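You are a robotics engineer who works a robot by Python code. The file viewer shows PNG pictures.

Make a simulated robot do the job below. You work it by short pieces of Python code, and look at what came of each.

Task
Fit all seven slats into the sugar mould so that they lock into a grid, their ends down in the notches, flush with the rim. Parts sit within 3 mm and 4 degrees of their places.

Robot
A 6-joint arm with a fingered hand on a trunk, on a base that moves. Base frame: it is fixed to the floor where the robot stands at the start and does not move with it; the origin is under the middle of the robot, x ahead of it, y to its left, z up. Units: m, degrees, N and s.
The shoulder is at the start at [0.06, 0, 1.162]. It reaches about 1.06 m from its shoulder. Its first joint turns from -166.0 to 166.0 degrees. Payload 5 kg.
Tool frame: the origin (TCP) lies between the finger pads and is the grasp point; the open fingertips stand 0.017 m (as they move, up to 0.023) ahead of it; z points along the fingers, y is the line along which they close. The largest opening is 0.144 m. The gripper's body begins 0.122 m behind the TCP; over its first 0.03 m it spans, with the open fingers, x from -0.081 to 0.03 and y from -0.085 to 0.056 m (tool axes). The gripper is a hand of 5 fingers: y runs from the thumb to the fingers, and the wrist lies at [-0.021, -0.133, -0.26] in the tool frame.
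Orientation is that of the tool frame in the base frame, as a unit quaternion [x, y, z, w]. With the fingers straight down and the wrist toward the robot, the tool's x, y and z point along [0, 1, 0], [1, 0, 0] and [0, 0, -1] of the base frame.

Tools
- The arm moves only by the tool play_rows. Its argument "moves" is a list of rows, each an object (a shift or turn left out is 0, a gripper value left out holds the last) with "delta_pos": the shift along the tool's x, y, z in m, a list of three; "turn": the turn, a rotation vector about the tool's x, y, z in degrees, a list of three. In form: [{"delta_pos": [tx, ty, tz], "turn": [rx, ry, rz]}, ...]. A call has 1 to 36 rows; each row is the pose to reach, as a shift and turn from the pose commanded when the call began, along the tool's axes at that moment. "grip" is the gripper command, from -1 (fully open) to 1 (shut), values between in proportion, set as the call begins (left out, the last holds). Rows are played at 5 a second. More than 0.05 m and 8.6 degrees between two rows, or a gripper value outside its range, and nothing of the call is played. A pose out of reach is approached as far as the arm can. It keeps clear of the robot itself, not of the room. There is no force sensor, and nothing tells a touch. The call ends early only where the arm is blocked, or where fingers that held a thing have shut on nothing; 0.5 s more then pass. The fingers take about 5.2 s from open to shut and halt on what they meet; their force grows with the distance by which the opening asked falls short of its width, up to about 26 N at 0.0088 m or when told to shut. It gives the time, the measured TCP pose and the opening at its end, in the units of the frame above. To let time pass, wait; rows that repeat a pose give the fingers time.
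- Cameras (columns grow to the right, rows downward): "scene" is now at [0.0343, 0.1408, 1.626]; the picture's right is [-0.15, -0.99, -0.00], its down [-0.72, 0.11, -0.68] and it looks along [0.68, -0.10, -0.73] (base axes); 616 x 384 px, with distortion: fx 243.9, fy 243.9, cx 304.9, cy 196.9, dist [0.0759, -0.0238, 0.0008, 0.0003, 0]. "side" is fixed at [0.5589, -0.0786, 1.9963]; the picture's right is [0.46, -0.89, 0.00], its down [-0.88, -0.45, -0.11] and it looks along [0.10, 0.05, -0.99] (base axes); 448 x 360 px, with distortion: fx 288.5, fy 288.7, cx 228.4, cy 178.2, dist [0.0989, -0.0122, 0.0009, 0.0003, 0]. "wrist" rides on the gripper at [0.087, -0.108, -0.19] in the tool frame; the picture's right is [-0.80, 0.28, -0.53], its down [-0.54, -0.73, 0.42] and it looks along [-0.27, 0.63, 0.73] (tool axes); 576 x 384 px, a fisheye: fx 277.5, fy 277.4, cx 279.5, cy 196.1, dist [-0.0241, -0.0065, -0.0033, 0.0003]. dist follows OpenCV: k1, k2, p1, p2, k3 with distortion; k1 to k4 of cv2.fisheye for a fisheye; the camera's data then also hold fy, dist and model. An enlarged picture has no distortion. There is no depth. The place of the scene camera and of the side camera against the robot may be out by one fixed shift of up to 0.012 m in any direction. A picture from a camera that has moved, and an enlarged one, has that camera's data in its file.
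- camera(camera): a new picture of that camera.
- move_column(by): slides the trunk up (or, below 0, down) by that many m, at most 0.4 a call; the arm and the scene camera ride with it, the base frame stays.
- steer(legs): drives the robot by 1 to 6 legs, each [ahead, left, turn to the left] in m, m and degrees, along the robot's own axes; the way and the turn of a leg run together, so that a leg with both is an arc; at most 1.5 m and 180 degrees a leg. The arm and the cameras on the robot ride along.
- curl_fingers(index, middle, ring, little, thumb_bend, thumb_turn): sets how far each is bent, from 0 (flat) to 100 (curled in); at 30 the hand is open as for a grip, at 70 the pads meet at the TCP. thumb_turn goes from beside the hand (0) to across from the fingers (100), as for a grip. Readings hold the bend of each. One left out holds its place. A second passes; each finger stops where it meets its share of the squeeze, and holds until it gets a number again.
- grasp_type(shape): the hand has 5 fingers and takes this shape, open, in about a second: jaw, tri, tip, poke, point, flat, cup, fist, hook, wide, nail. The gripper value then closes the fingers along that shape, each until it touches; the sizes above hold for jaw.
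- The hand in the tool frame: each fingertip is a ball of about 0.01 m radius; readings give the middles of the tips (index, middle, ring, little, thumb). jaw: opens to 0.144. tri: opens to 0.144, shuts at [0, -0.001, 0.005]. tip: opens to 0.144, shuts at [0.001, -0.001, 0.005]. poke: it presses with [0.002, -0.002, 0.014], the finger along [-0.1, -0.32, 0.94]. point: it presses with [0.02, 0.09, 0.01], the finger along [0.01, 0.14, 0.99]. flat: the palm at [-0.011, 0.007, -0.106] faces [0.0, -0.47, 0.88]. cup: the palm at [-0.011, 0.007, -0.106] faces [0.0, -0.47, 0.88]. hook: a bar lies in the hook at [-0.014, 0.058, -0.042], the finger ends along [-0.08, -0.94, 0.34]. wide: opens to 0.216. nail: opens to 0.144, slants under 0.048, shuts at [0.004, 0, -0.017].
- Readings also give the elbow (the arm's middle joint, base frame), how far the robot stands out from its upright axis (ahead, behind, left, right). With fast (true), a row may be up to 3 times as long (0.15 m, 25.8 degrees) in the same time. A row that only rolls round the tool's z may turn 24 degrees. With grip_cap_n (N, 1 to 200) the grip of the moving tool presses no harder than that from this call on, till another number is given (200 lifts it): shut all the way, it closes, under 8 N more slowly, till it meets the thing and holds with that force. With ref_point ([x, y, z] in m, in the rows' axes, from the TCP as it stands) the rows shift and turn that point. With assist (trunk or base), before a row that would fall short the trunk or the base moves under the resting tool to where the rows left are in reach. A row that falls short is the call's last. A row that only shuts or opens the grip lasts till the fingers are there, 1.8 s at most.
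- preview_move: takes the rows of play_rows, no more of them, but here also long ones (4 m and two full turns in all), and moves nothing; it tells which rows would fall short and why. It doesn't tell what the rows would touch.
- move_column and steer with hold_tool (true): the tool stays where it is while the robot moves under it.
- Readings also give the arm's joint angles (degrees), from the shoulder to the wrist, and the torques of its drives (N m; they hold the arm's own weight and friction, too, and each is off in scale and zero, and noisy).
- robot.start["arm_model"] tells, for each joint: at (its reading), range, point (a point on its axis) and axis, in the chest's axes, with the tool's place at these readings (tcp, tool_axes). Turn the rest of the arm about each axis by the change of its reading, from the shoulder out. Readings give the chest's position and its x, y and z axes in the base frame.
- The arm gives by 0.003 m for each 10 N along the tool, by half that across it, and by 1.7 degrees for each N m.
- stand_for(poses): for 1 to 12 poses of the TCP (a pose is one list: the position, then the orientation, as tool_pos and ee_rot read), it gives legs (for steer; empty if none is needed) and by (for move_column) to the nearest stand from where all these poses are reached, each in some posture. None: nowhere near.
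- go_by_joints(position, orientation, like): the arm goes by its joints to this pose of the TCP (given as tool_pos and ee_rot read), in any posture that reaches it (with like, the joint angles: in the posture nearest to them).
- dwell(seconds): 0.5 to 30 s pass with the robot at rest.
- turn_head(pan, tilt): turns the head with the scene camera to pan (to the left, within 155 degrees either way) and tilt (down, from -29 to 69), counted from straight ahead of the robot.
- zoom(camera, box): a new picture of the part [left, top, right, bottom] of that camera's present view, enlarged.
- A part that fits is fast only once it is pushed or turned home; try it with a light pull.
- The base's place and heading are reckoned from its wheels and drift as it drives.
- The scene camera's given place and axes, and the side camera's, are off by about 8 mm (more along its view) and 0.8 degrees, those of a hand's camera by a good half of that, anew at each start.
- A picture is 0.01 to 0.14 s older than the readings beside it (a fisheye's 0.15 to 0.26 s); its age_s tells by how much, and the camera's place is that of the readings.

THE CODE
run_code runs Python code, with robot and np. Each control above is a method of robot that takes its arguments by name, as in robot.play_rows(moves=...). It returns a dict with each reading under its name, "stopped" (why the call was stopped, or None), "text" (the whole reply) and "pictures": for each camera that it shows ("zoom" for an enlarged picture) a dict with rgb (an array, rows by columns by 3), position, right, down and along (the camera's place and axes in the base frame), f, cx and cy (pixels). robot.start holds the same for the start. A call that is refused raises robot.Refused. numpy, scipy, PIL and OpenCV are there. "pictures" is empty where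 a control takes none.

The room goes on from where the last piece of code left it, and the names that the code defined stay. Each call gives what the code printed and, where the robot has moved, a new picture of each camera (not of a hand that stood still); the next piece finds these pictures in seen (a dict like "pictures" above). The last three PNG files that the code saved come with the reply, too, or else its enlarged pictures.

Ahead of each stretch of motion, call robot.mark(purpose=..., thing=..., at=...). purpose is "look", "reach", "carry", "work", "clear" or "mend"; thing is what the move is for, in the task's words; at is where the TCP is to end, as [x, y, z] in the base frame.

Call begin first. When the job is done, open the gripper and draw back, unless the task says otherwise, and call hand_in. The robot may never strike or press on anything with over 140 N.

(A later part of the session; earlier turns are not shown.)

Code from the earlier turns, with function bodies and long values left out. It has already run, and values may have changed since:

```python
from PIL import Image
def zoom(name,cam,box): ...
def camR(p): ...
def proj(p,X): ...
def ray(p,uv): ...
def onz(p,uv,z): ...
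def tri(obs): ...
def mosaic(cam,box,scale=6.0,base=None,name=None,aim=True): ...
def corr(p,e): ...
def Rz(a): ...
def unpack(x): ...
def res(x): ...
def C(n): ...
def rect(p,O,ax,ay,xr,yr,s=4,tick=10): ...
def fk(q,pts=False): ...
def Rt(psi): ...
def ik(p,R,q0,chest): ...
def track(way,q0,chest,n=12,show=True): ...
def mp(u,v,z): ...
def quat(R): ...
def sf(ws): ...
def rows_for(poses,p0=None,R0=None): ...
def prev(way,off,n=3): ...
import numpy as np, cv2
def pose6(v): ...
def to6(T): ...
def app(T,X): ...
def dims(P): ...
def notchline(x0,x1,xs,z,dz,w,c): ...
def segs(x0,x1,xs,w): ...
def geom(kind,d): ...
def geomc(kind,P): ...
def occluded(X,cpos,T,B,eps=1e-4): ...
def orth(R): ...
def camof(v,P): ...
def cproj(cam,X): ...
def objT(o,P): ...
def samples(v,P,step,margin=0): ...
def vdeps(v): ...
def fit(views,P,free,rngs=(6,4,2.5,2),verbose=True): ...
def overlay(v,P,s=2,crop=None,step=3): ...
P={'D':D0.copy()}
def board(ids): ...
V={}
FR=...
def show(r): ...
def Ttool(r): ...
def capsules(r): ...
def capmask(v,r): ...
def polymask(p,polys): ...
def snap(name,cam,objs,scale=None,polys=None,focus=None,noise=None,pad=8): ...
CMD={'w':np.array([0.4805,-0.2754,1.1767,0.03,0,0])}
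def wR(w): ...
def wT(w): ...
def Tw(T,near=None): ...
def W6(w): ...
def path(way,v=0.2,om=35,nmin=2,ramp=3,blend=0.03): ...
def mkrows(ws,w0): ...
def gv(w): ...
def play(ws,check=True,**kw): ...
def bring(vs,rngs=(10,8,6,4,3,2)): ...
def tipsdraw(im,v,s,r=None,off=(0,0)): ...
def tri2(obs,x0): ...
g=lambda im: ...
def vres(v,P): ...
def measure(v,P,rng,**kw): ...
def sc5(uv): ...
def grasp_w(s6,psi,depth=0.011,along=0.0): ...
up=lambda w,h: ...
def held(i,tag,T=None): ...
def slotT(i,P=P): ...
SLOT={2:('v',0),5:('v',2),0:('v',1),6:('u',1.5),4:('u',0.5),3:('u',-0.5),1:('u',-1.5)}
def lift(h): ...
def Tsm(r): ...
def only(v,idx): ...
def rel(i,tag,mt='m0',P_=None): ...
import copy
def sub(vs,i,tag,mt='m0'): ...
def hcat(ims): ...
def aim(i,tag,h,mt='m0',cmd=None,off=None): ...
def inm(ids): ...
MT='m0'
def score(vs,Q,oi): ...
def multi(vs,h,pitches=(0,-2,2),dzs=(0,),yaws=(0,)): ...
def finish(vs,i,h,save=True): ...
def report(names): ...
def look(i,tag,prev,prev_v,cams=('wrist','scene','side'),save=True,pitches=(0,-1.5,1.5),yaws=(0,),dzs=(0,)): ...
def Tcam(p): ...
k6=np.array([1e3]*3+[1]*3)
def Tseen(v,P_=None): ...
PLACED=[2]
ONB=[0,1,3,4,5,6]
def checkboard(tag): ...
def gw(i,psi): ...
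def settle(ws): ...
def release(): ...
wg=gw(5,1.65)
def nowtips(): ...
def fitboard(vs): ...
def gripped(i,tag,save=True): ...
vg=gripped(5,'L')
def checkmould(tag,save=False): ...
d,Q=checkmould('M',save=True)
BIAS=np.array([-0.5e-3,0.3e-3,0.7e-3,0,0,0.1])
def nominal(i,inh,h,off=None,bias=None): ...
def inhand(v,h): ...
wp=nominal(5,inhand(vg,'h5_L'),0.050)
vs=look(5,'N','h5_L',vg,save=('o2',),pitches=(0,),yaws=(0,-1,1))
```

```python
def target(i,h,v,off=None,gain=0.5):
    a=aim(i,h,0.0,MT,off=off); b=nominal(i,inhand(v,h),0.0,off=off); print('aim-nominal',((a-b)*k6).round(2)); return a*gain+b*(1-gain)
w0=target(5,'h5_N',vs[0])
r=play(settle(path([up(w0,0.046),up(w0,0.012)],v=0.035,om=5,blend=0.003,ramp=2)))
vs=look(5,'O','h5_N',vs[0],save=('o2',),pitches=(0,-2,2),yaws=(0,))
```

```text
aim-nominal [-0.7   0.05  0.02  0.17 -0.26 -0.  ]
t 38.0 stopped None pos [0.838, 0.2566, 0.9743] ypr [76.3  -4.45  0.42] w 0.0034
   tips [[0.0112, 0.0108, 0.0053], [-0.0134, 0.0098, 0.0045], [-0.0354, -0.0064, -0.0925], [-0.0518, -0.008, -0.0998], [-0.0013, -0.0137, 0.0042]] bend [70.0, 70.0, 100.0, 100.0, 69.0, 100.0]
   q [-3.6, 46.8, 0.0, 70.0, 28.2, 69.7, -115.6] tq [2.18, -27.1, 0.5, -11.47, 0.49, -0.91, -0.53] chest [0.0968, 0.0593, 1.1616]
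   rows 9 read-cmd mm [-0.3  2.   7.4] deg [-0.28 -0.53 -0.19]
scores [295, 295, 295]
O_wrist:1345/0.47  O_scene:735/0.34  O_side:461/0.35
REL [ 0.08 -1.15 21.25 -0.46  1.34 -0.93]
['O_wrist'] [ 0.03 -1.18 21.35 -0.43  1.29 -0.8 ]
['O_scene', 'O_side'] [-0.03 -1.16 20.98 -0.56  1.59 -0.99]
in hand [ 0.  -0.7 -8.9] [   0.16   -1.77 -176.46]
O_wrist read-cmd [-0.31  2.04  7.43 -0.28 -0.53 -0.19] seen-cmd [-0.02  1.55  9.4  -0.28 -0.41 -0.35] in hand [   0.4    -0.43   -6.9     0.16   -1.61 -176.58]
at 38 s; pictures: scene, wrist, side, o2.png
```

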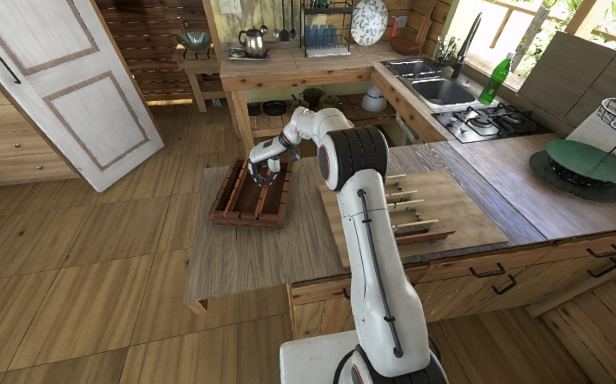

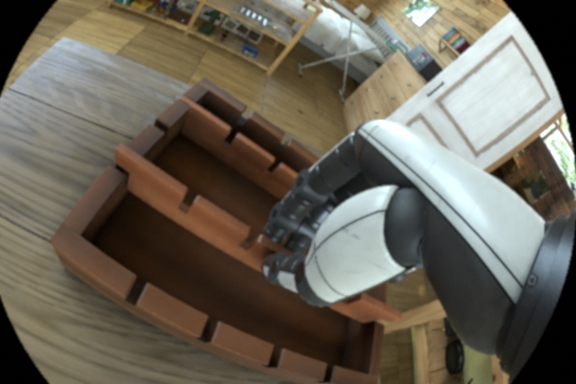

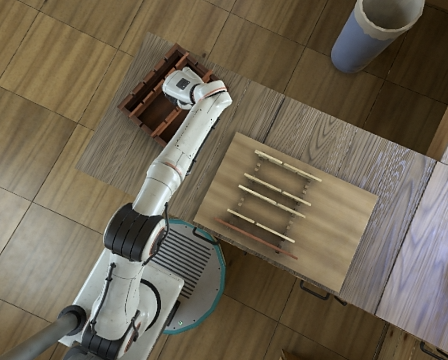

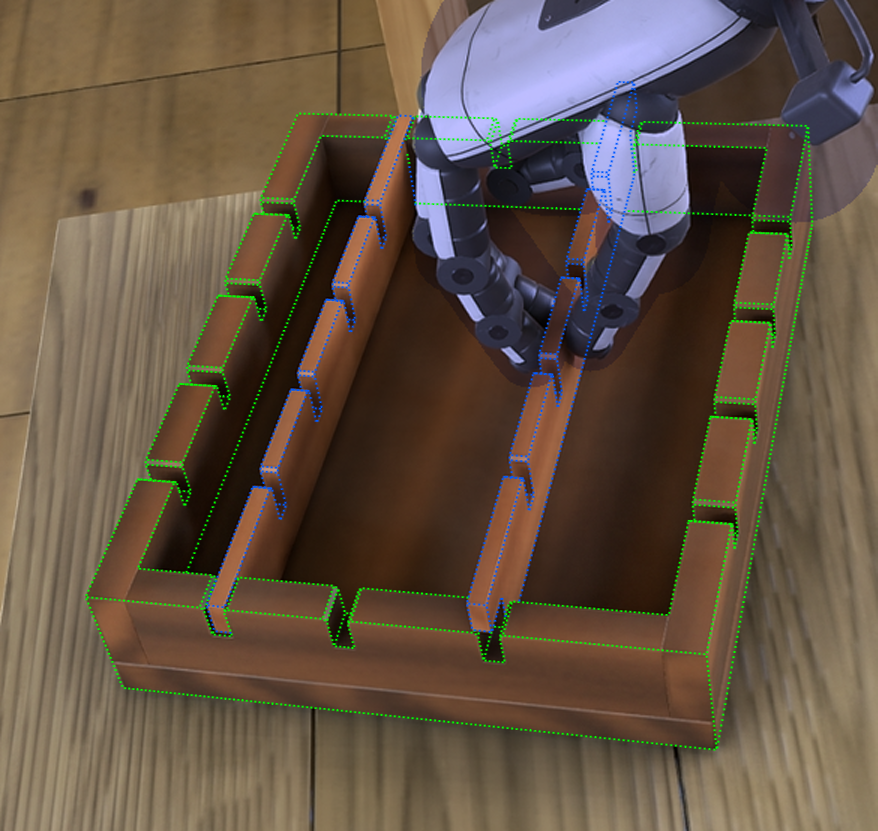

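```python
robot.mark(purpose='mend',thing='second long slat, caught on a notch edge',at=[float(a) for a in w0[:3]])
def shift(w,i,dx=0,dy=0,dz=0,dyaw=0):
    R=(pose6(P[MT])@slotT(i))[:3,:3]; return np.array(w)+np.r_[R@[dx,dy,dz],dyaw,0,0]
w2=shift(w0,5,dx=0.0005,dz=0.0215)
r=play([up(w0,0.017),up(w0,0.0215),w2,w2])
vs=look(5,'P','h5_N',V['N_wrist'],save=('o2',),pitches=(0,-1.5,1.5),yaws=(0,))
```

```text
t 39.0 stopped None pos [0.8378, 0.2551, 0.9775] ypr [76.3  -4.21  0.51] w 0.0032
   tips [[0.0112, 0.0108, 0.0053], [-0.0134, 0.0098, 0.0045], [-0.0354, -0.0064, -0.0925], [-0.0518, -0.008, -0.0998], [-0.0013, -0.0137, 0.0042]] bend [70.0, 70.0, 100.0, 100.0, 69.0, 100.0]
   q [-3.6, 46.5, 0.0, 70.1, 27.7, 70.0, -115.3] tq [1.43, -37.14, 0.27, -16.66, 2.43, 1.31, -0.15] chest [0.0979, 0.0603, 1.1611]
   rows 4 read-cmd mm [-0.   0.4  1.1] deg [-0.28 -0.29 -0.11]
scores [293, 293, 293]
P_wrist:1343/0.45  P_scene:751/0.35  P_side:456/0.40
REL [ 0.33 -0.84 22.16 -0.3   0.37 -0.53]
['P_wrist'] [ 0.38 -0.8  22.15 -0.29  0.37 -0.55]
['P_scene', 'P_side'] [-0.13 -0.93 21.99 -0.37  0.61 -0.56]
in hand [ 0.5  0.3 -6.5] [   0.07   -0.88 -176.31]
P_wrist read-cmd [-0.03  0.42  1.13 -0.28 -0.29 -0.11] seen-cmd [-0.25  1.16  1.31 -0.25 -0.15 -0.19] in hand [   0.05   -0.38   -6.4     0.11   -0.8  -176.45]
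at 39 s; pictures: scene, wrist, side, o2.png
```

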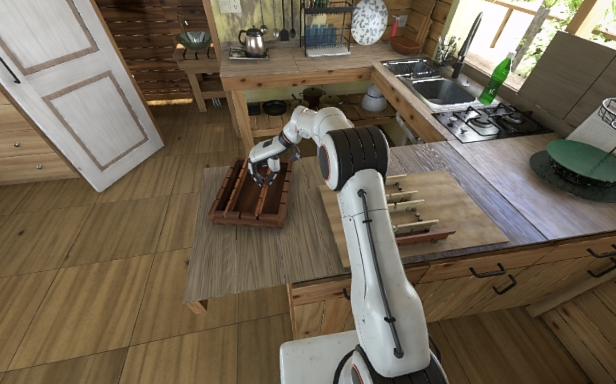

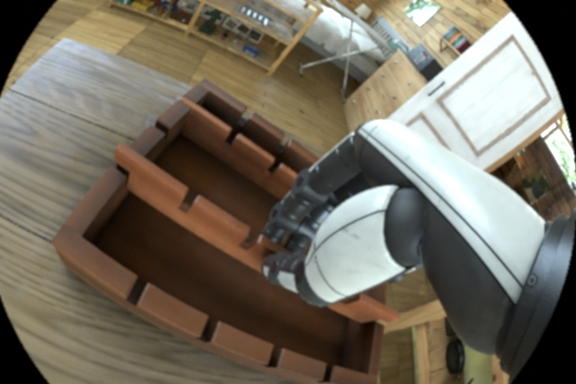

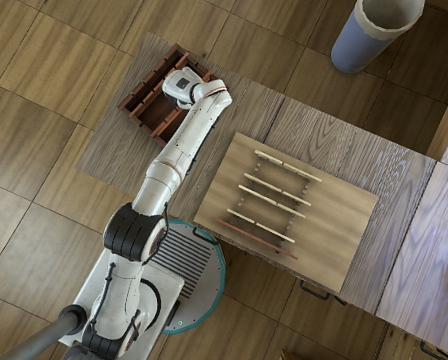

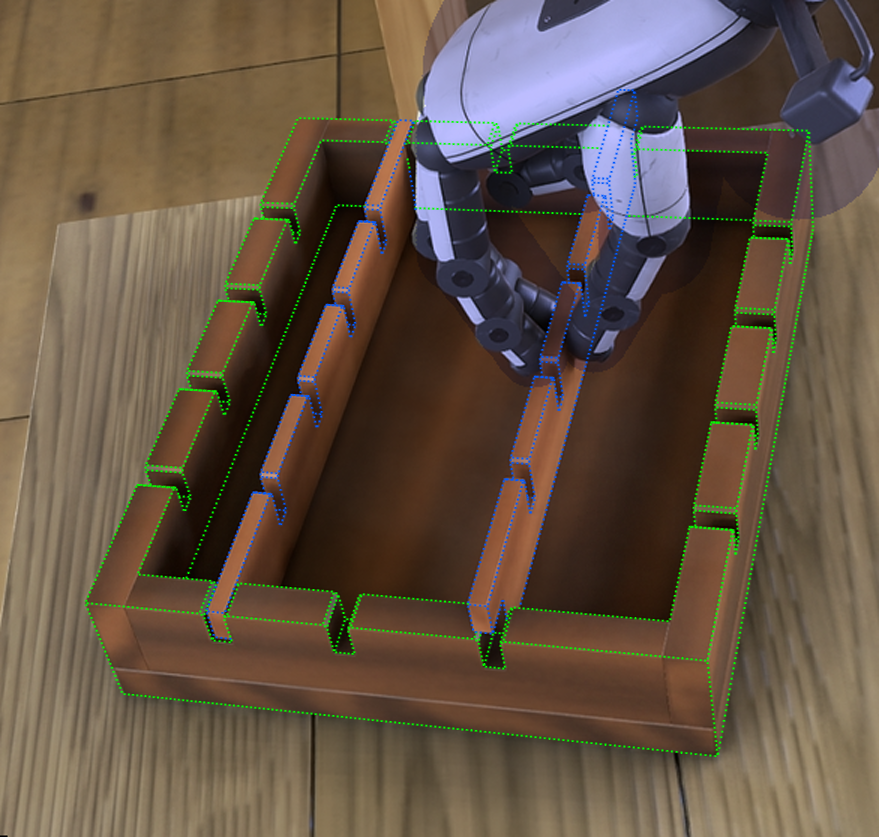

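```python
robot.mark(purpose='carry',thing='second long slat with its slots up',at=[float(a) for a in w0[:3]])
w0=target(5,'h5_P',vs[0],gain=1.0)
r=play([up(w0,0.021),up(w0,0.019),up(w0,0.016),up(w0,0.0135),up(w0,0.013)])
vs=look(5,'Q','h5_P',V['P_wrist'],save=('o2',),pitches=(0,-1.5,1.5),yaws=(0,))
```

```text
aim-nominal [-0.26 -0.87 -0.6   0.25  0.15  0.29]
t 40.1 stopped None pos [0.8378, 0.254, 0.9665] ypr [76.87 -3.56  1.1 ] w 0.0032
   tips [[0.0112, 0.0108, 0.0053], [-0.0134, 0.0098, 0.0045], [-0.0354, -0.0064, -0.0925], [-0.0518, -0.008, -0.0998], [-0.0013, -0.0137, 0.0042]] bend [70.0, 70.0, 100.0, 100.0, 69.0, 100.0]
   q [-3.7, 47.9, 0.0, 68.9, 26.7, 70.6, -115.2] tq [1.0, -38.26, 0.73, -16.44, 2.63, 1.13, -0.23] chest [0.0979, 0.0603, 1.1611]
   rows 5 read-cmd mm [-0.1  0.3 -0.7] deg [ 0.02 -0.17  0.11]
scores [227, 227, 226]
Q_wrist:1367/0.44  Q_scene:732/0.43  Q_side:465/0.45
REL [ 0.39  0.17 14.81  0.31 -0.7  -0.05]
['Q_wrist'] [ 0.38 -0.12 14.57  0.23 -0.6   0.06]
['Q_scene', 'Q_side'] [-0.6  -0.29 12.07  0.25 -0.22  0.19]
in hand [  0.9   0.5 -10.1] [   0.11   -0.4  -176.48]
Q_wrist read-cmd [-0.09  0.27 -0.7   0.02 -0.17  0.11] seen-cmd [-0.69  1.35  2.91 -0.02 -0.07  0.01] in hand [  -0.01   -0.61   -6.61    0.07   -0.3  -176.58]
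at 40 s; pictures: scene, wrist, side, o2.png
```

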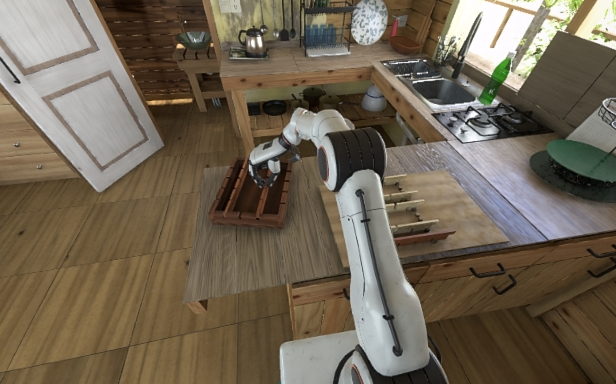

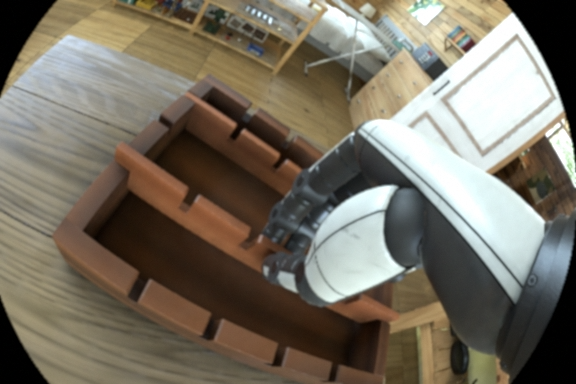

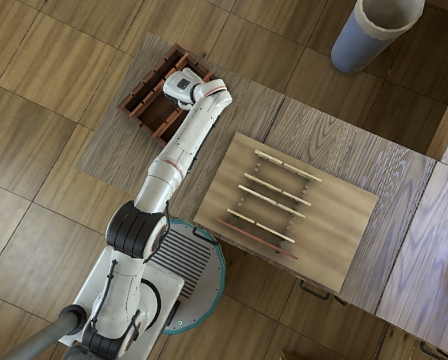

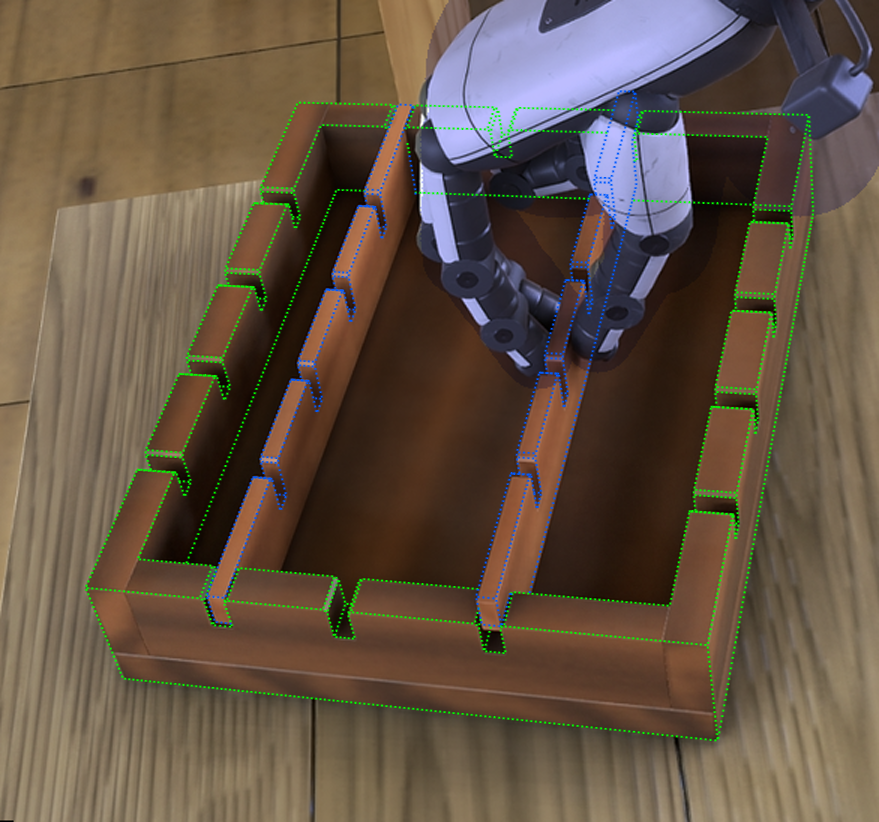

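```python
w1=shift(w0,5,dx=-0.0002,dyaw=-0.15); w1[5]-=0.3
r=play([up(w1,0.009),up(w1,0.004),up(w1,0.0),up(w1,-0.0018),up(w1,-0.002)])
vs=look(5,'R','h5_Q',V['Q_wrist'],save=('o2',),pitches=(0,),dzs=(0,0.002))
```

```text
t 41.2 stopped None pos [0.8379, 0.2535, 0.9549] ypr [76.77 -3.52  0.52] w 0.0032
   tips [[0.0112, 0.0108, 0.0053], [-0.0134, 0.0098, 0.0045], [-0.0354, -0.0064, -0.0925], [-0.0518, -0.008, -0.0998], [-0.0013, -0.0137, 0.0042]] bend [70.0, 70.0, 100.0, 100.0, 69.0, 100.0]
   q [-3.7, 48.4, 0.0, 69.8, 28.1, 68.8, -116.1] tq [0.95, -33.96, 0.71, -14.51, 1.92, 0.54, -0.37] chest [0.0975, 0.0602, 1.1613]
   rows 5 read-cmd mm [-0.2 -0.2  2.7] deg [ 0.07 -0.12 -0.17]
scores [210, 210]
R_wrist:1371/0.50  R_scene:707/0.38  R_side:484/0.35
REL [-0.45  0.49  0.23  0.11 -0.03 -1.46]
['R_wrist'] [-0.5   0.59  0.36  0.15 -0.1  -1.54]
['R_scene', 'R_side'] [-0.51  0.3  -0.03  0.08  0.22 -1.04]
in hand [ 0.2  0.5 -7.2] [   0.16   -0.49 -177.93]
R_wrist read-cmd [-0.18 -0.18  2.7   0.07 -0.12 -0.17] seen-cmd [-0.11  0.94  3.43  0.04 -0.08 -0.11] in hand [  -0.04   -0.68   -6.52    0.13   -0.55 -177.98]
at 41 s; pictures: scene, wrist, side, o2.png
```

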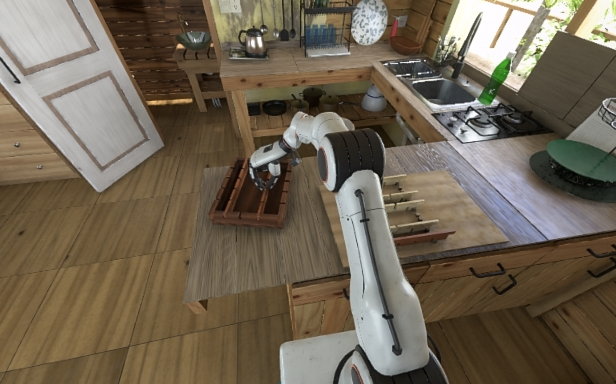

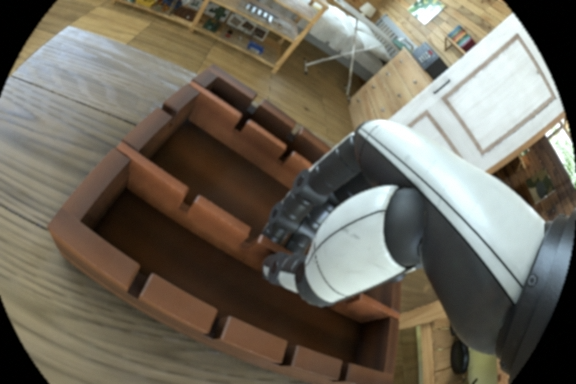

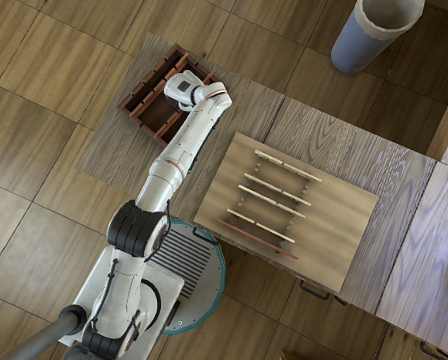

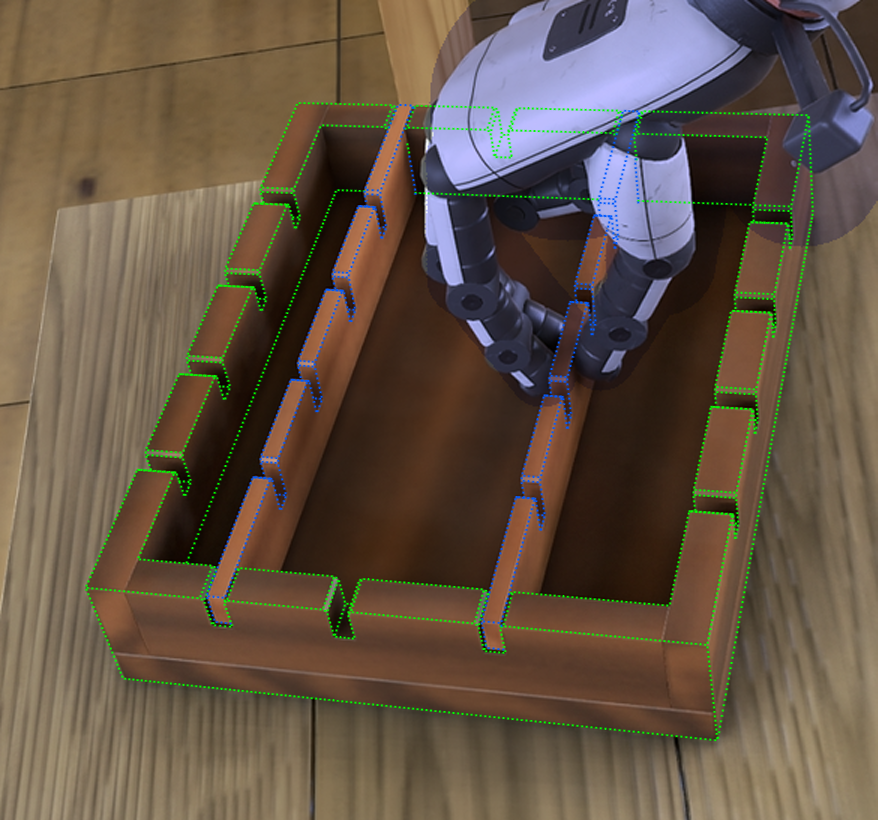

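```python
def placed(i,h): 
    PLACED.append(i); P['p%d'%i]=to6(np.linalg.inv(pose6(P[MT]))@pose6(P[h]))
def release(name):
    robot.mark(purpose='clear',thing=name,at=[float(a) for a in CMD['w'][:3]])
    r=play([CMD['w'].copy()],grip=gv(0.018)); assert r['grip_width']>0.011
def gw(i,psi,along=0.0):
    w=grasp_w(P['s%d'%i],psi,along=along); w[:3]+=[0.0003,0.0,0.0003]; return w
placed(5,'h5_R')
Q,Q0=checkboard('R_b'); assert np.abs(Q['s6']-Q0['s6'])[:2].max()<0.001
wg=gw(6,1.65,along=-0.007)
ws=settle(path([up(CMD['w'],0.075),up(wg,0.075),wg],v=0.2,om=35,blend=0.04,ramp=4))
release('second long slat, seated')
robot.mark(purpose='reach',thing='first short slat',at=[float(a) for a in wg[:3]])
r=play(ws); assert abs(r['tool_pos'][2]-wg[2])<0.003
r=play([wg],grip=1)
vg=gripped(6,'S')
d,Q=checkmould('S',save=True)
```

```text
0 [ 0.  -0.   0.1] | 1 [ 0.  -0.1  0. ] | 3 [-0.3 -0.  -0.1] | 4 [-0.1 -0.  -0. ] | 6 [-0.1 -0.  -0. ] | 
t 42.7 stopped None pos [0.8381, 0.2547, 0.9524] ypr [76.77 -3.52  0.52] w 0.0181
   tips [[0.0126, 0.0193, 0.0053], [-0.0134, 0.0188, 0.0065], [-0.0351, -0.0089, -0.081], [-0.0516, -0.0099, -0.0897], [0.0003, -0.02, 0.0034]] bend [65.0, 65.0, 96.0, 97.0, 65.0, 100.0]
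   q [-3.7, 48.5, 0.0, 69.9, 28.1, 68.7, -116.3] tq [0.73, -37.72, 0.39, -16.39, 2.42, 1.12, -0.22] chest [0.0978, 0.0603, 1.1612]
   rows 1 read-cmd mm [0.  1.  0.2] deg [ 0.07 -0.12 -0.17]
t 47.6 stopped None pos [0.8152, -0.1979, 0.9473] ypr [ 1.7  -4.7   0.09] w 0.0182
   tips [[0.0126, 0.0193, 0.0053], [-0.0134, 0.0188, 0.0065], [-0.0349, -0.0097, -0.0794], [-0.052, -0.0123, -0.088], [0.0003, -0.02, 0.0034]] bend [65.0, 65.0, 95.0, 96.0, 65.0, 100.0]
   q [29.4, 35.3, 0.0, 94.3, 51.4, 27.5, -87.2] tq [0.34, -34.33, 0.84, -15.94, 1.27, -0.06, -0.27] chest [0.0984, 0.0589, 1.1621]
   rows 20 read-cmd mm [ 0.7  1.3 -0.5] deg [ 0.05 -0.1   0.09]
t 49.1 stopped None pos [0.8152, -0.1981, 0.9472] ypr [ 1.7  -4.62  0.01] w 0.0028
   tips [[0.0126, 0.0114, 0.0039], [-0.0105, 0.0097, 0.005], [-0.0341, -0.0098, -0.0856], [-0.051, -0.01, -0.0939], [0.0001, -0.0128, 0.0035]] bend [70.0, 70.0, 98.0, 100.0, 69.0, 100.0]
   q [29.4, 35.3, 0.0, 94.3, 51.4, 27.5, -87.2] tq [0.59, -33.92, 0.4, -15.71, 1.29, 0.02, -0.09] chest [0.0985, 0.0588, 1.1621]
   rows 1 read-cmd mm [ 0.7  1.1 -0.6] deg [ 0.05 -0.02  0.01]
scores [156, 156, 156]
S_wrist:378/0.19
moved by grip [-1.09 -0.33 -0.47 -0.35  0.   -1.74]
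S_wrist read-cmd [ 0.73  1.07 -0.63  0.05 -0.02  0.01] seen-cmd [-0.46  0.09 -0.9  -0.03  0.   -0.11] in hand [   6.6    -0.15   -6.49    0.28    0.08 -177.68]
s0 [0. 0. 0. 0. 0. 0.]
s1 [0. 0. 0. 0. 0. 0.]
s3 [0. 0. 0. 0. 0. 0.]
s4 [-0.  0. -0. -0. -0. -0.]
mould moved [-0.1  -0.06  0.    0.01  0.    0.  ]
  slat 2 [-0.81  0.75  0.01 -0.06  0.05 -1.87]
  slat 5 [-0.45  0.5   0.03  0.    0.12 -1.38]
at 49 s; pictures: scene, wrist, side, o1.png, o3.png
```

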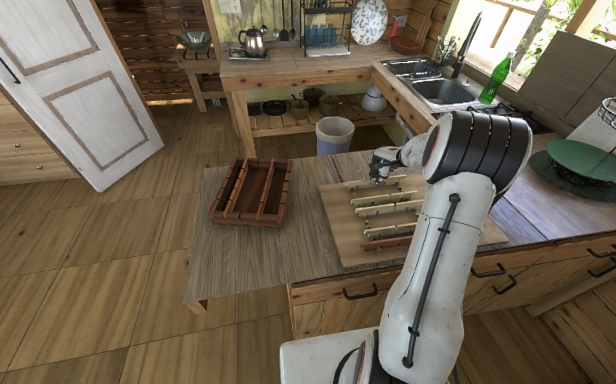

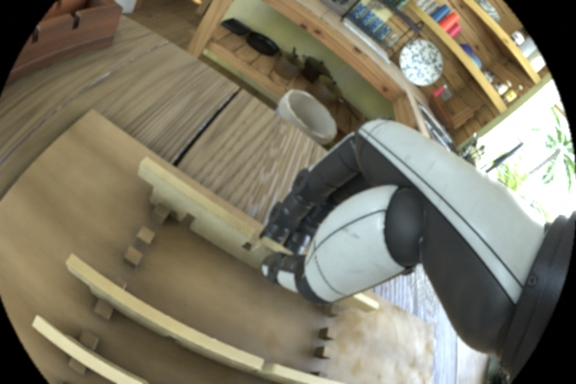

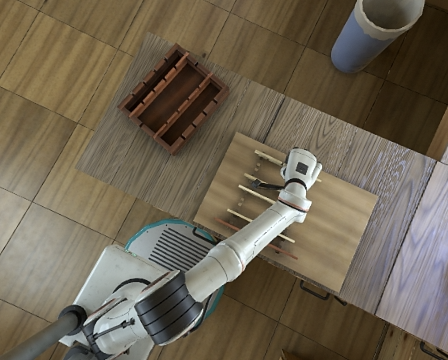

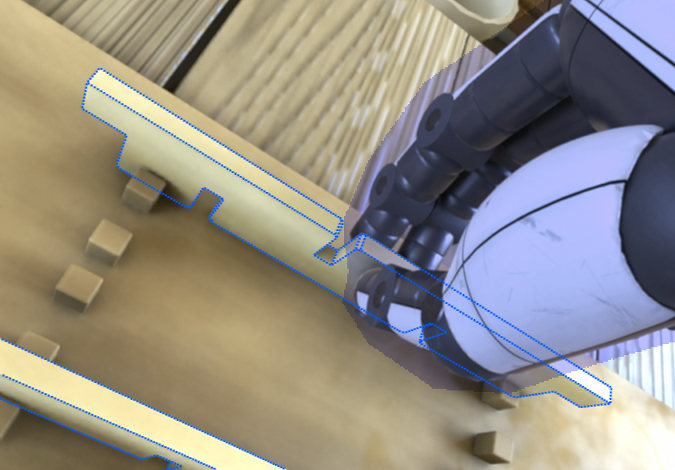

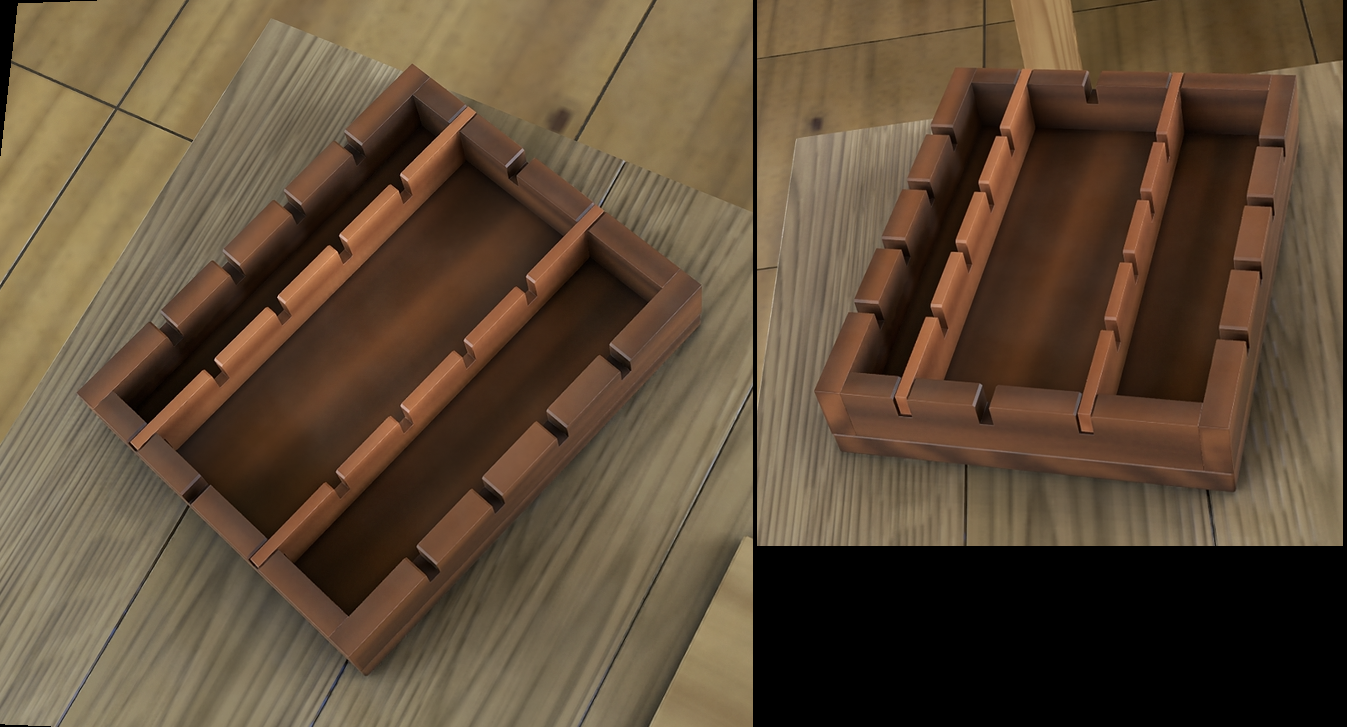

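```python
for i in PLACED: P['p%d'%i]=Q['p%d'%i].copy(); FR['p%d'%i]=(to6(slotT(i)),[.0007,.0007,.0005,.2,.1,1.5])
GOOD=['A_sc_m','A_si_m','A_w_m','A_sc_s','A_si_s','A_w_s','B_w_s','B_w_m','B_sc_s','B_sc_m','C_w_s','C_sc_s','C_tw','C_ts','D_w','D_sc','E_w','L_wrist','M_side','M_scene','N_wrist','O_wrist','O_scene','O_side','P_wrist','P_scene','P_side','S_side','S_scene']
for k in FR:
    if k.startswith('n_') and FR[k][1][0]>0.055: FR[k]=(np.zeros(6),[.1]*3+[.0009]*3)
def gfit(names,rngs=(0,2,2)):
    vs_=[V[n] for n in names]; dep=set().union(*[vdeps(v) for v in vs_])
    for v in vs_: measure(v,P,2.5*v.get('sig',1))
    return fit(vs_,P,{k:FR[k] for k in FR if k in dep},rngs=rngs)
Pold=copy.deepcopy(P); SD=gfit(GOOD)
for k in ('c_wrist','m0','s1','s3','s4','s0'): print(k,P[k],(P[k]-Pold[k]))
print({k:round(float(v)*1e3,2) for k,v in dims(P).items()})
for i in PLACED: print('  slat',i,(to6(np.linalg.inv(slotT(i))@pose6(P['p%d'%i]))*k6).round(2))
print(rel(5,'h5_O'),rel(5,'h5_P'))
fit([vg],P,{'h6_S':FR['h6_S'],vg['noise']:FR[vg['noise']]},rngs=(0,0,2))
report([('D_w','h2_D'),('E_w','h2_E'),('L_wrist','h5_L'),('N_wrist','h5_N'),('P_wrist','h5_P'),('S_wrist','h6_S')])
```

```text
A_sc_m:645/0.38  A_si_m:692/0.34  A_w_m:586/0.86  A_sc_s:1278/0.22  A_si_s:1171/0.23  A_w_s:1575/0.42  B_w_s:1948/0.42  B_w_m:538/0.72  B_sc_s:1220/0.23  B_sc_m:727/0.41  C_w_s:1364/0.46  C_sc_s:837/0.23  C_tw:4/0.09  C_ts:4/0.12  D_w:1557/0.45  D_sc:830/0.24  E_w:855/0.51  L_wrist:1242/0.42  M_side:760/0.36  M_scene:791/0.48  N_wrist:1267/0.46  O_wrist:1341/0.48  O_scene:734/0.35  O_side:461/0.32  P_wrist:1341/0.48  P_scene:746/0.35  P_side:457/0.37  S_side:868/0.33  S_scene:877/0.42
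c_wrist [ 0.3139 -0.1291 -0.0275 -0.0013 -0.0004 -0.0032  0.0014  0.     -0.0002 -0.0005] [ 0.0305 -0.0936 -0.0481  0.     -0.0002 -0.0004 -0.     -0.0018 -0.0011  0.0002]
m0 [  0.8468   0.2962   0.9625 -13.4992   0.0172  -0.0048] [-0.0009 -0.0006  0.0007  0.0037  0.007   0.0062]
s1 [ 0.5747 -0.1987  0.9546 91.6981  0.0058 -0.4203] [-0.0003  0.0004  0.0005  0.0002  0.0014  0.0078]
s3 [  0.6702  -0.1958   0.9544 -88.2878   0.003    0.1665] [-0.0006  0.0005  0.0006 -0.0162 -0.0011  0.0443]
s4 [  0.7181  -0.1945   0.9543 -88.3108  -0.0004   0.2601] [-0.0005  0.0004  0.0005 -0.0034 -0.0009  0.0538]
s0 [ 0.5271 -0.2001  0.9542 91.6916  0.0017 -0.1806] [-0.0002  0.0004  0.0004  0.0041 -0.0011  0.0071]
{'L': 325.66, 'W': 261.84, 'wt': 17.67, 'wh': 43.02, 'bh': 19.5, 'nw': 8.93, 'nd': 17.64, 'ch': 1.54, 'pu': 59.69, 'v0': 73.67, 'v1': 19.91, 'v2': -43.72, 'Lr': 324.41, 'Ll': 261.04, 'tl': 17.92, 'th': 17.12, 'H': 43.8, 't': 8.06, 'sw': 9.13, 'sd': 22.52}
  slat 2 [-0.75  0.88  0.22 -0.02 -0.04 -1.9 ]
  slat 5 [-0.47  0.57  0.06  0.01  0.03 -1.67]
[ 0.   -1.24 21.11 -0.44  1.31 -0.95] [ 0.27 -0.91 22.   -0.29  0.34 -0.58]
S_wrist:378/0.24
D_w read-cmd [-0.18  0.88 -0.73 -0.04  0.14 -0.14] seen-cmd [-0.66  0.21 -0.04 -0.13  0.24 -0.02] in hand [   1.1     0.14   -7.04   -0.68   -0.04 -176.8 ]
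E_w read-cmd [ 1.39  0.44 -0.05  0.12 -0.01  0.1 ] seen-cmd [ 0.97  0.88 -0.28  0.1   0.02  0.08] in hand [   0.95    0.19   -6.93   -0.9    -0.73 -176.49]
L_wrist read-cmd [ 1.01  1.25 -0.43  0.05  0.38  0.1 ] seen-cmd [-0.27  0.24  0.16  0.    0.3   0.09] in hand [   1.12    0.07   -7.01    0.04    0.04 -175.97]
N_wrist read-cmd [ 0.11  0.22 -0.87 -0.23  0.24  0.19] seen-cmd [-0.28  0.27  0.48 -0.2   0.29  0.19] in hand [   0.72   -0.44   -6.75    0.01   -0.82 -175.92]
P_wrist read-cmd [-0.03  0.42  1.13 -0.28 -0.29 -0.11] seen-cmd [-0.75  1.11  1.14 -0.27 -0.16 -0.12] in hand [   0.28   -0.79   -7.09    0.07   -0.83 -176.49]
S_wrist read-cmd [ 0.73  1.07 -0.63  0.05 -0.02  0.01] seen-cmd [-0.69  0.3  -0.92 -0.05 -0.03 -0.09] in hand [   6.85   -0.5    -7.14    0.26    0.02 -177.64]
at 49 s; pictures: none, as the robot has not moved
```

```python
def settle(ws):
    ws=list(ws); e=np.array(ws[-1]); d=ws[-2]-e; n=max(np.linalg.norm(d[:3]),1e-9)
    return ws[:-1]+[e+d*min(0.3,0.0006/n),e+d*min(0.06,0.00012/n),e]
BIAS=np.array([-0.4e-3,0.6e-3,0.3e-3,0,0,0.0])
OFF=[-0.0003,-0.0003,0,0,0,0]
wp=nominal(6,inhand(vg,'h6_S'),0.049,off=OFF); print(wp)
robot.mark(purpose='carry',thing='first short slat',at=[float(a) for a in up(wp,-0.049)[:3]])
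r=play(settle(path([up(CMD['w'],0.095),up(wp,0.035),wp],v=0.2,om=35,blend=0.04,ramp=5)))
vs=look(6,'T','h6_S',vg,save=('o1','o2'),pitches=(0,),yaws=(0,-1.5,1.5))
```

```text
[  0.9337   0.2674   1.0041 -13.2342  -2.3472  -0.0368]
t 54.5 stopped None pos [0.9343, 0.2685, 1.0037] ypr [-13.17  -2.34   0.19] w 0.0025
   tips [[0.0126, 0.0114, 0.0039], [-0.0133, 0.0089, 0.0042], [-0.0358, -0.0062, -0.0926], [-0.0527, -0.007, -0.1004], [0.0001, -0.0128, 0.0035]] bend [69.0, 70.0, 100.0, 100.0, 69.0, 100.0]
   q [-19.1, 44.3, 0.0, 69.2, -45.4, 42.7, 43.7] tq [0.57, -38.63, 0.7, -18.03, -1.14, -1.72, -0.22] chest [0.0993, 0.0607, 1.1617]
   rows 22 read-cmd mm [ 0.6  1.1 -0.4] deg [0.07 0.   0.23]
scores [96, 234, 59]
T_wrist:1147/0.61  T_scene:573/0.38  T_side:463/0.29
REL [-1.9   1.98 49.14 -3.15 -0.53  0.99]
['T_wrist'] [-1.62  1.89 48.9  -3.32 -0.27  1.15]
['T_scene', 'T_side'] [-2.91  1.6  49.33 -3.65  0.21  0.88]
in hand [ 4.6 -3.6 -8.1] [   3.5     0.2  -176.66]
T_wrist read-cmd [ 0.6   1.06 -0.39  0.07  0.    0.23] seen-cmd [-2.85 -0.21  0.    0.14  0.12  0.16] in hand [   6.62   -0.56   -7.55    3.57    0.26 -176.77]
at 54 s; pictures: scene, wrist, side, o1.png, o2.png
```

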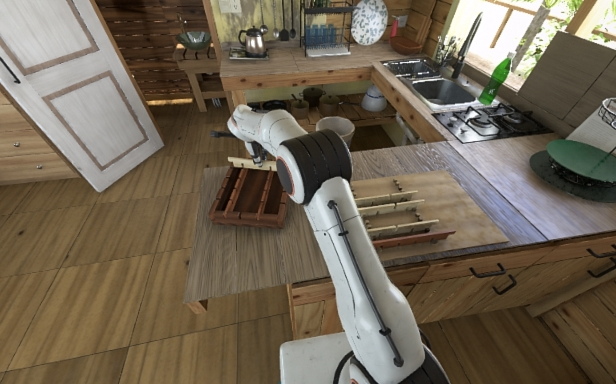

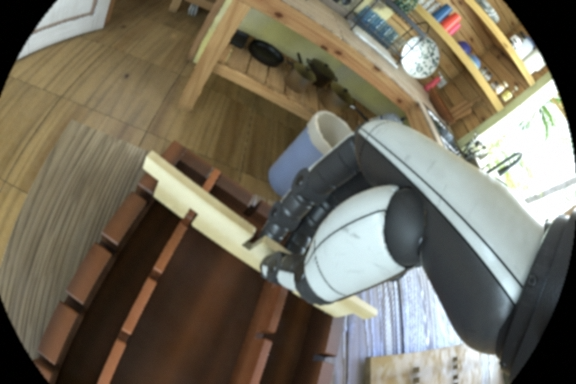

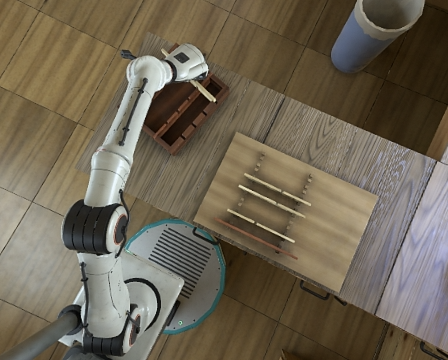

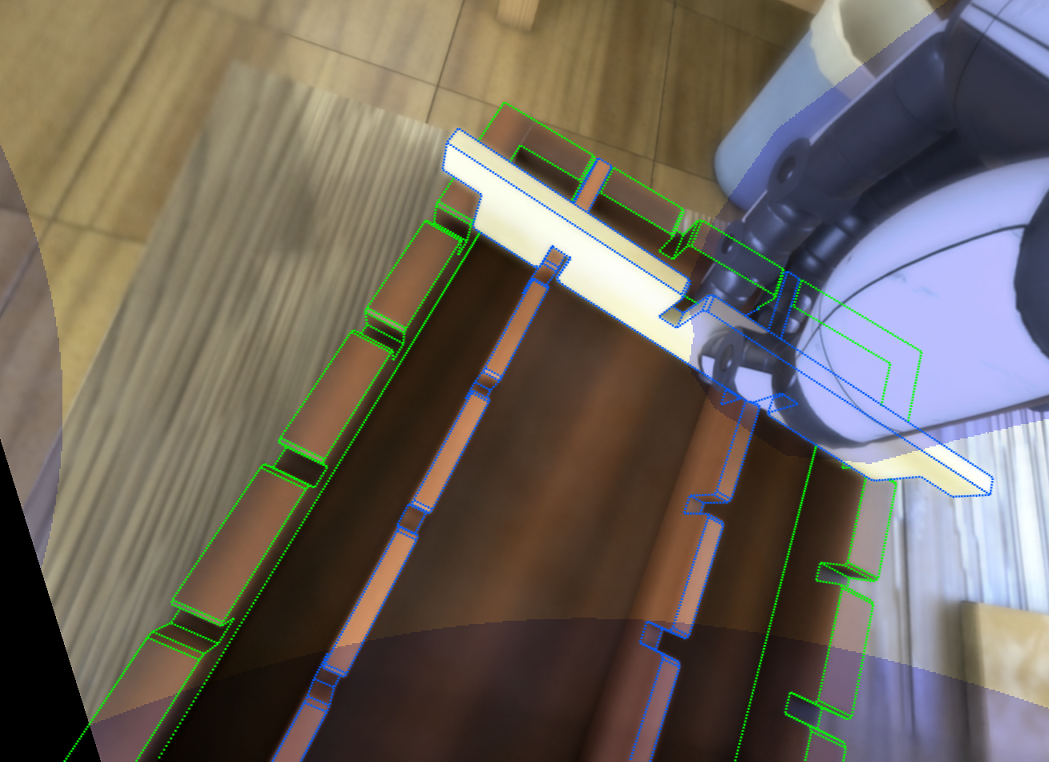

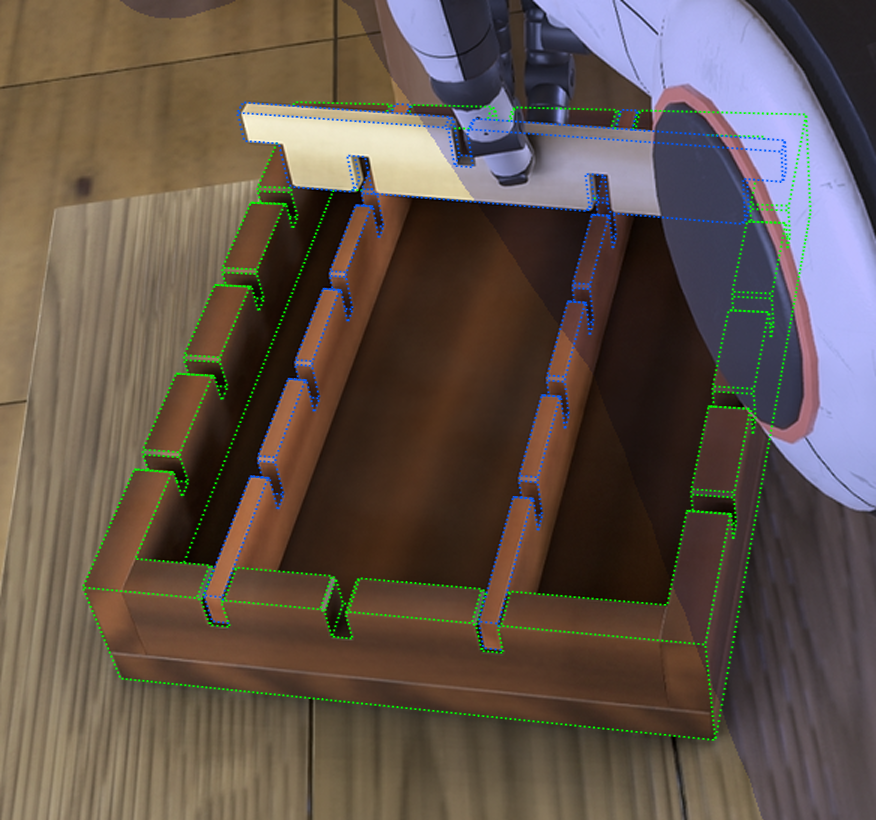

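```python
_capmask0=capmask
def capmask(v,r):
    cm=_capmask0(v,r); im=cv2.GaussianBlur(v['pic']['rgb'].astype(np.float32),(0,0),1.0)
    sat=(im[...,0]-im[...,2])/(im.max(2)+8); low=((sat<0.13)&cm).astype(np.uint8)
    low=cv2.morphologyEx(low,cv2.MORPH_OPEN,np.ones((5,5),np.uint8))
    low=cv2.morphologyEx(low,cv2.MORPH_CLOSE,cv2.getStructuringElement(cv2.MORPH_ELLIPSE,(21,21)))
    return (cv2.dilate(low,cv2.getStructuringElement(cv2.MORPH_ELLIPSE,(21,21)))>0)&cm
for n,v in V.items():
    if v['pic']['cam']!='wrist' and 'r' in v and 'X' not in v: v['mask']=capmask(v,v['r'])
for k in ('n_T_wrist',): FR[k]=(np.zeros(6),[.1]*3+[.0009]*3)
GOOD+=['T_wrist','T_scene','T_side']
Pold=copy.deepcopy(P); SD=gfit(GOOD)
for k in ('c_wrist','m0','s1'): print(k,P[k],(P[k]-Pold[k]))
finish(vs,6,'h6_T',save=('o2','o3'))
report([('D_w','h2_D'),('E_w','h2_E'),('L_wrist','h5_L'),('N_wrist','h5_N'),('P_wrist','h5_P'),('T_wrist','h6_T')])
print([(v['name'],v['pic']['base']['age_s']) for v in vs])
```

```text
A_sc_m:646/0.37  A_si_m:693/0.31  A_w_m:585/0.87  A_sc_s:1279/0.22  A_si_s:1172/0.22  A_w_s:1576/0.41  B_w_s:1946/0.41  B_w_m:539/0.70  B_sc_s:1356/0.25  B_sc_m:728/0.41  C_w_s:1364/0.46  C_sc_s:1092/0.26  C_tw:4/0.25  C_ts:4/0.08  D_w:1557/0.46  D_sc:1045/0.26  E_w:854/0.51  L_wrist:1242/0.41  M_side:762/0.33  M_scene:792/0.45  N_wrist:1267/0.47  O_wrist:1344/0.48  O_scene:777/0.34  O_side:544/0.32  P_wrist:1348/0.48  P_scene:787/0.33  P_side:542/0.37  S_side:873/0.32  S_scene:878/0.41  T_wrist:1148/0.64  T_scene:719/0.39  T_side:518/0.27
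c_wrist [ 0.2958 -0.1048  0.0133 -0.0012 -0.0002 -0.0032  0.0016  0.0003 -0.0004 -0.0005] [-0.0182  0.0243  0.0408  0.0001  0.0002  0.0001  0.0002  0.0003 -0.0002 -0.    ]
m0 [  0.8476   0.296    0.9623 -13.5682   0.015   -0.0073] [ 0.0008 -0.0002 -0.0002 -0.069  -0.0022 -0.0026]
s1 [ 0.5747 -0.199   0.9543 91.6322  0.0038 -0.4163] [ 0.0001 -0.0003 -0.0003 -0.0659 -0.002   0.004 ]
T_wrist:1148/0.64  T_scene:722/0.40  T_side:518/0.27
REL [-1.7   1.79 49.07 -3.31 -0.31  1.09]
['T_wrist'] [-1.57  1.88 48.92 -3.33 -0.25  1.17]
['T_scene', 'T_side'] [-3.23  1.88 49.38 -3.47 -0.05  0.74]
in hand [ 4.7 -2.5 -7.8] [   3.72   -0.04 -176.57]
D_w read-cmd [-0.18  0.88 -0.73 -0.04  0.14 -0.14] seen-cmd [-0.52  0.26  0.01 -0.14  0.23 -0.03] in hand [   0.69    0.08   -6.68   -0.64   -0.01 -176.71]
E_w read-cmd [ 1.39  0.44 -0.05  0.12 -0.01  0.1 ] seen-cmd [ 1.5   0.87 -0.11  0.08  0.01  0.05] in hand [   0.55    0.12   -6.6    -0.85   -0.72 -176.46]
L_wrist read-cmd [ 1.01  1.25 -0.43  0.05  0.38  0.1 ] seen-cmd [ 0.02  0.13  0.2  -0.01  0.3   0.08] in hand [   0.72    0.01   -6.67    0.09    0.05 -175.94]
N_wrist read-cmd [ 0.11  0.22 -0.87 -0.23  0.24  0.19] seen-cmd [ 0.1   0.2   0.65 -0.22  0.28  0.18] in hand [   0.32   -0.49   -6.43    0.06   -0.81 -175.87]
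P_wrist read-cmd [-0.03  0.42  1.13 -0.28 -0.29 -0.11] seen-cmd [-0.37  1.05  1.28 -0.29 -0.16 -0.13] in hand [  -0.13   -0.86   -6.74    0.12   -0.81 -176.56]
T_wrist read-cmd [ 0.6   1.06 -0.39  0.07  0.    0.23] seen-cmd [-1.82 -0.13  0.21  0.12  0.12  0.14] in hand [   6.4    -0.47   -7.09    3.77    0.05 -176.67]
[('T_wrist', 0.222), ('T_scene', 0.025), ('T_side', 0.048)]
at 54 s; pictures: o2.png, o3.png
```

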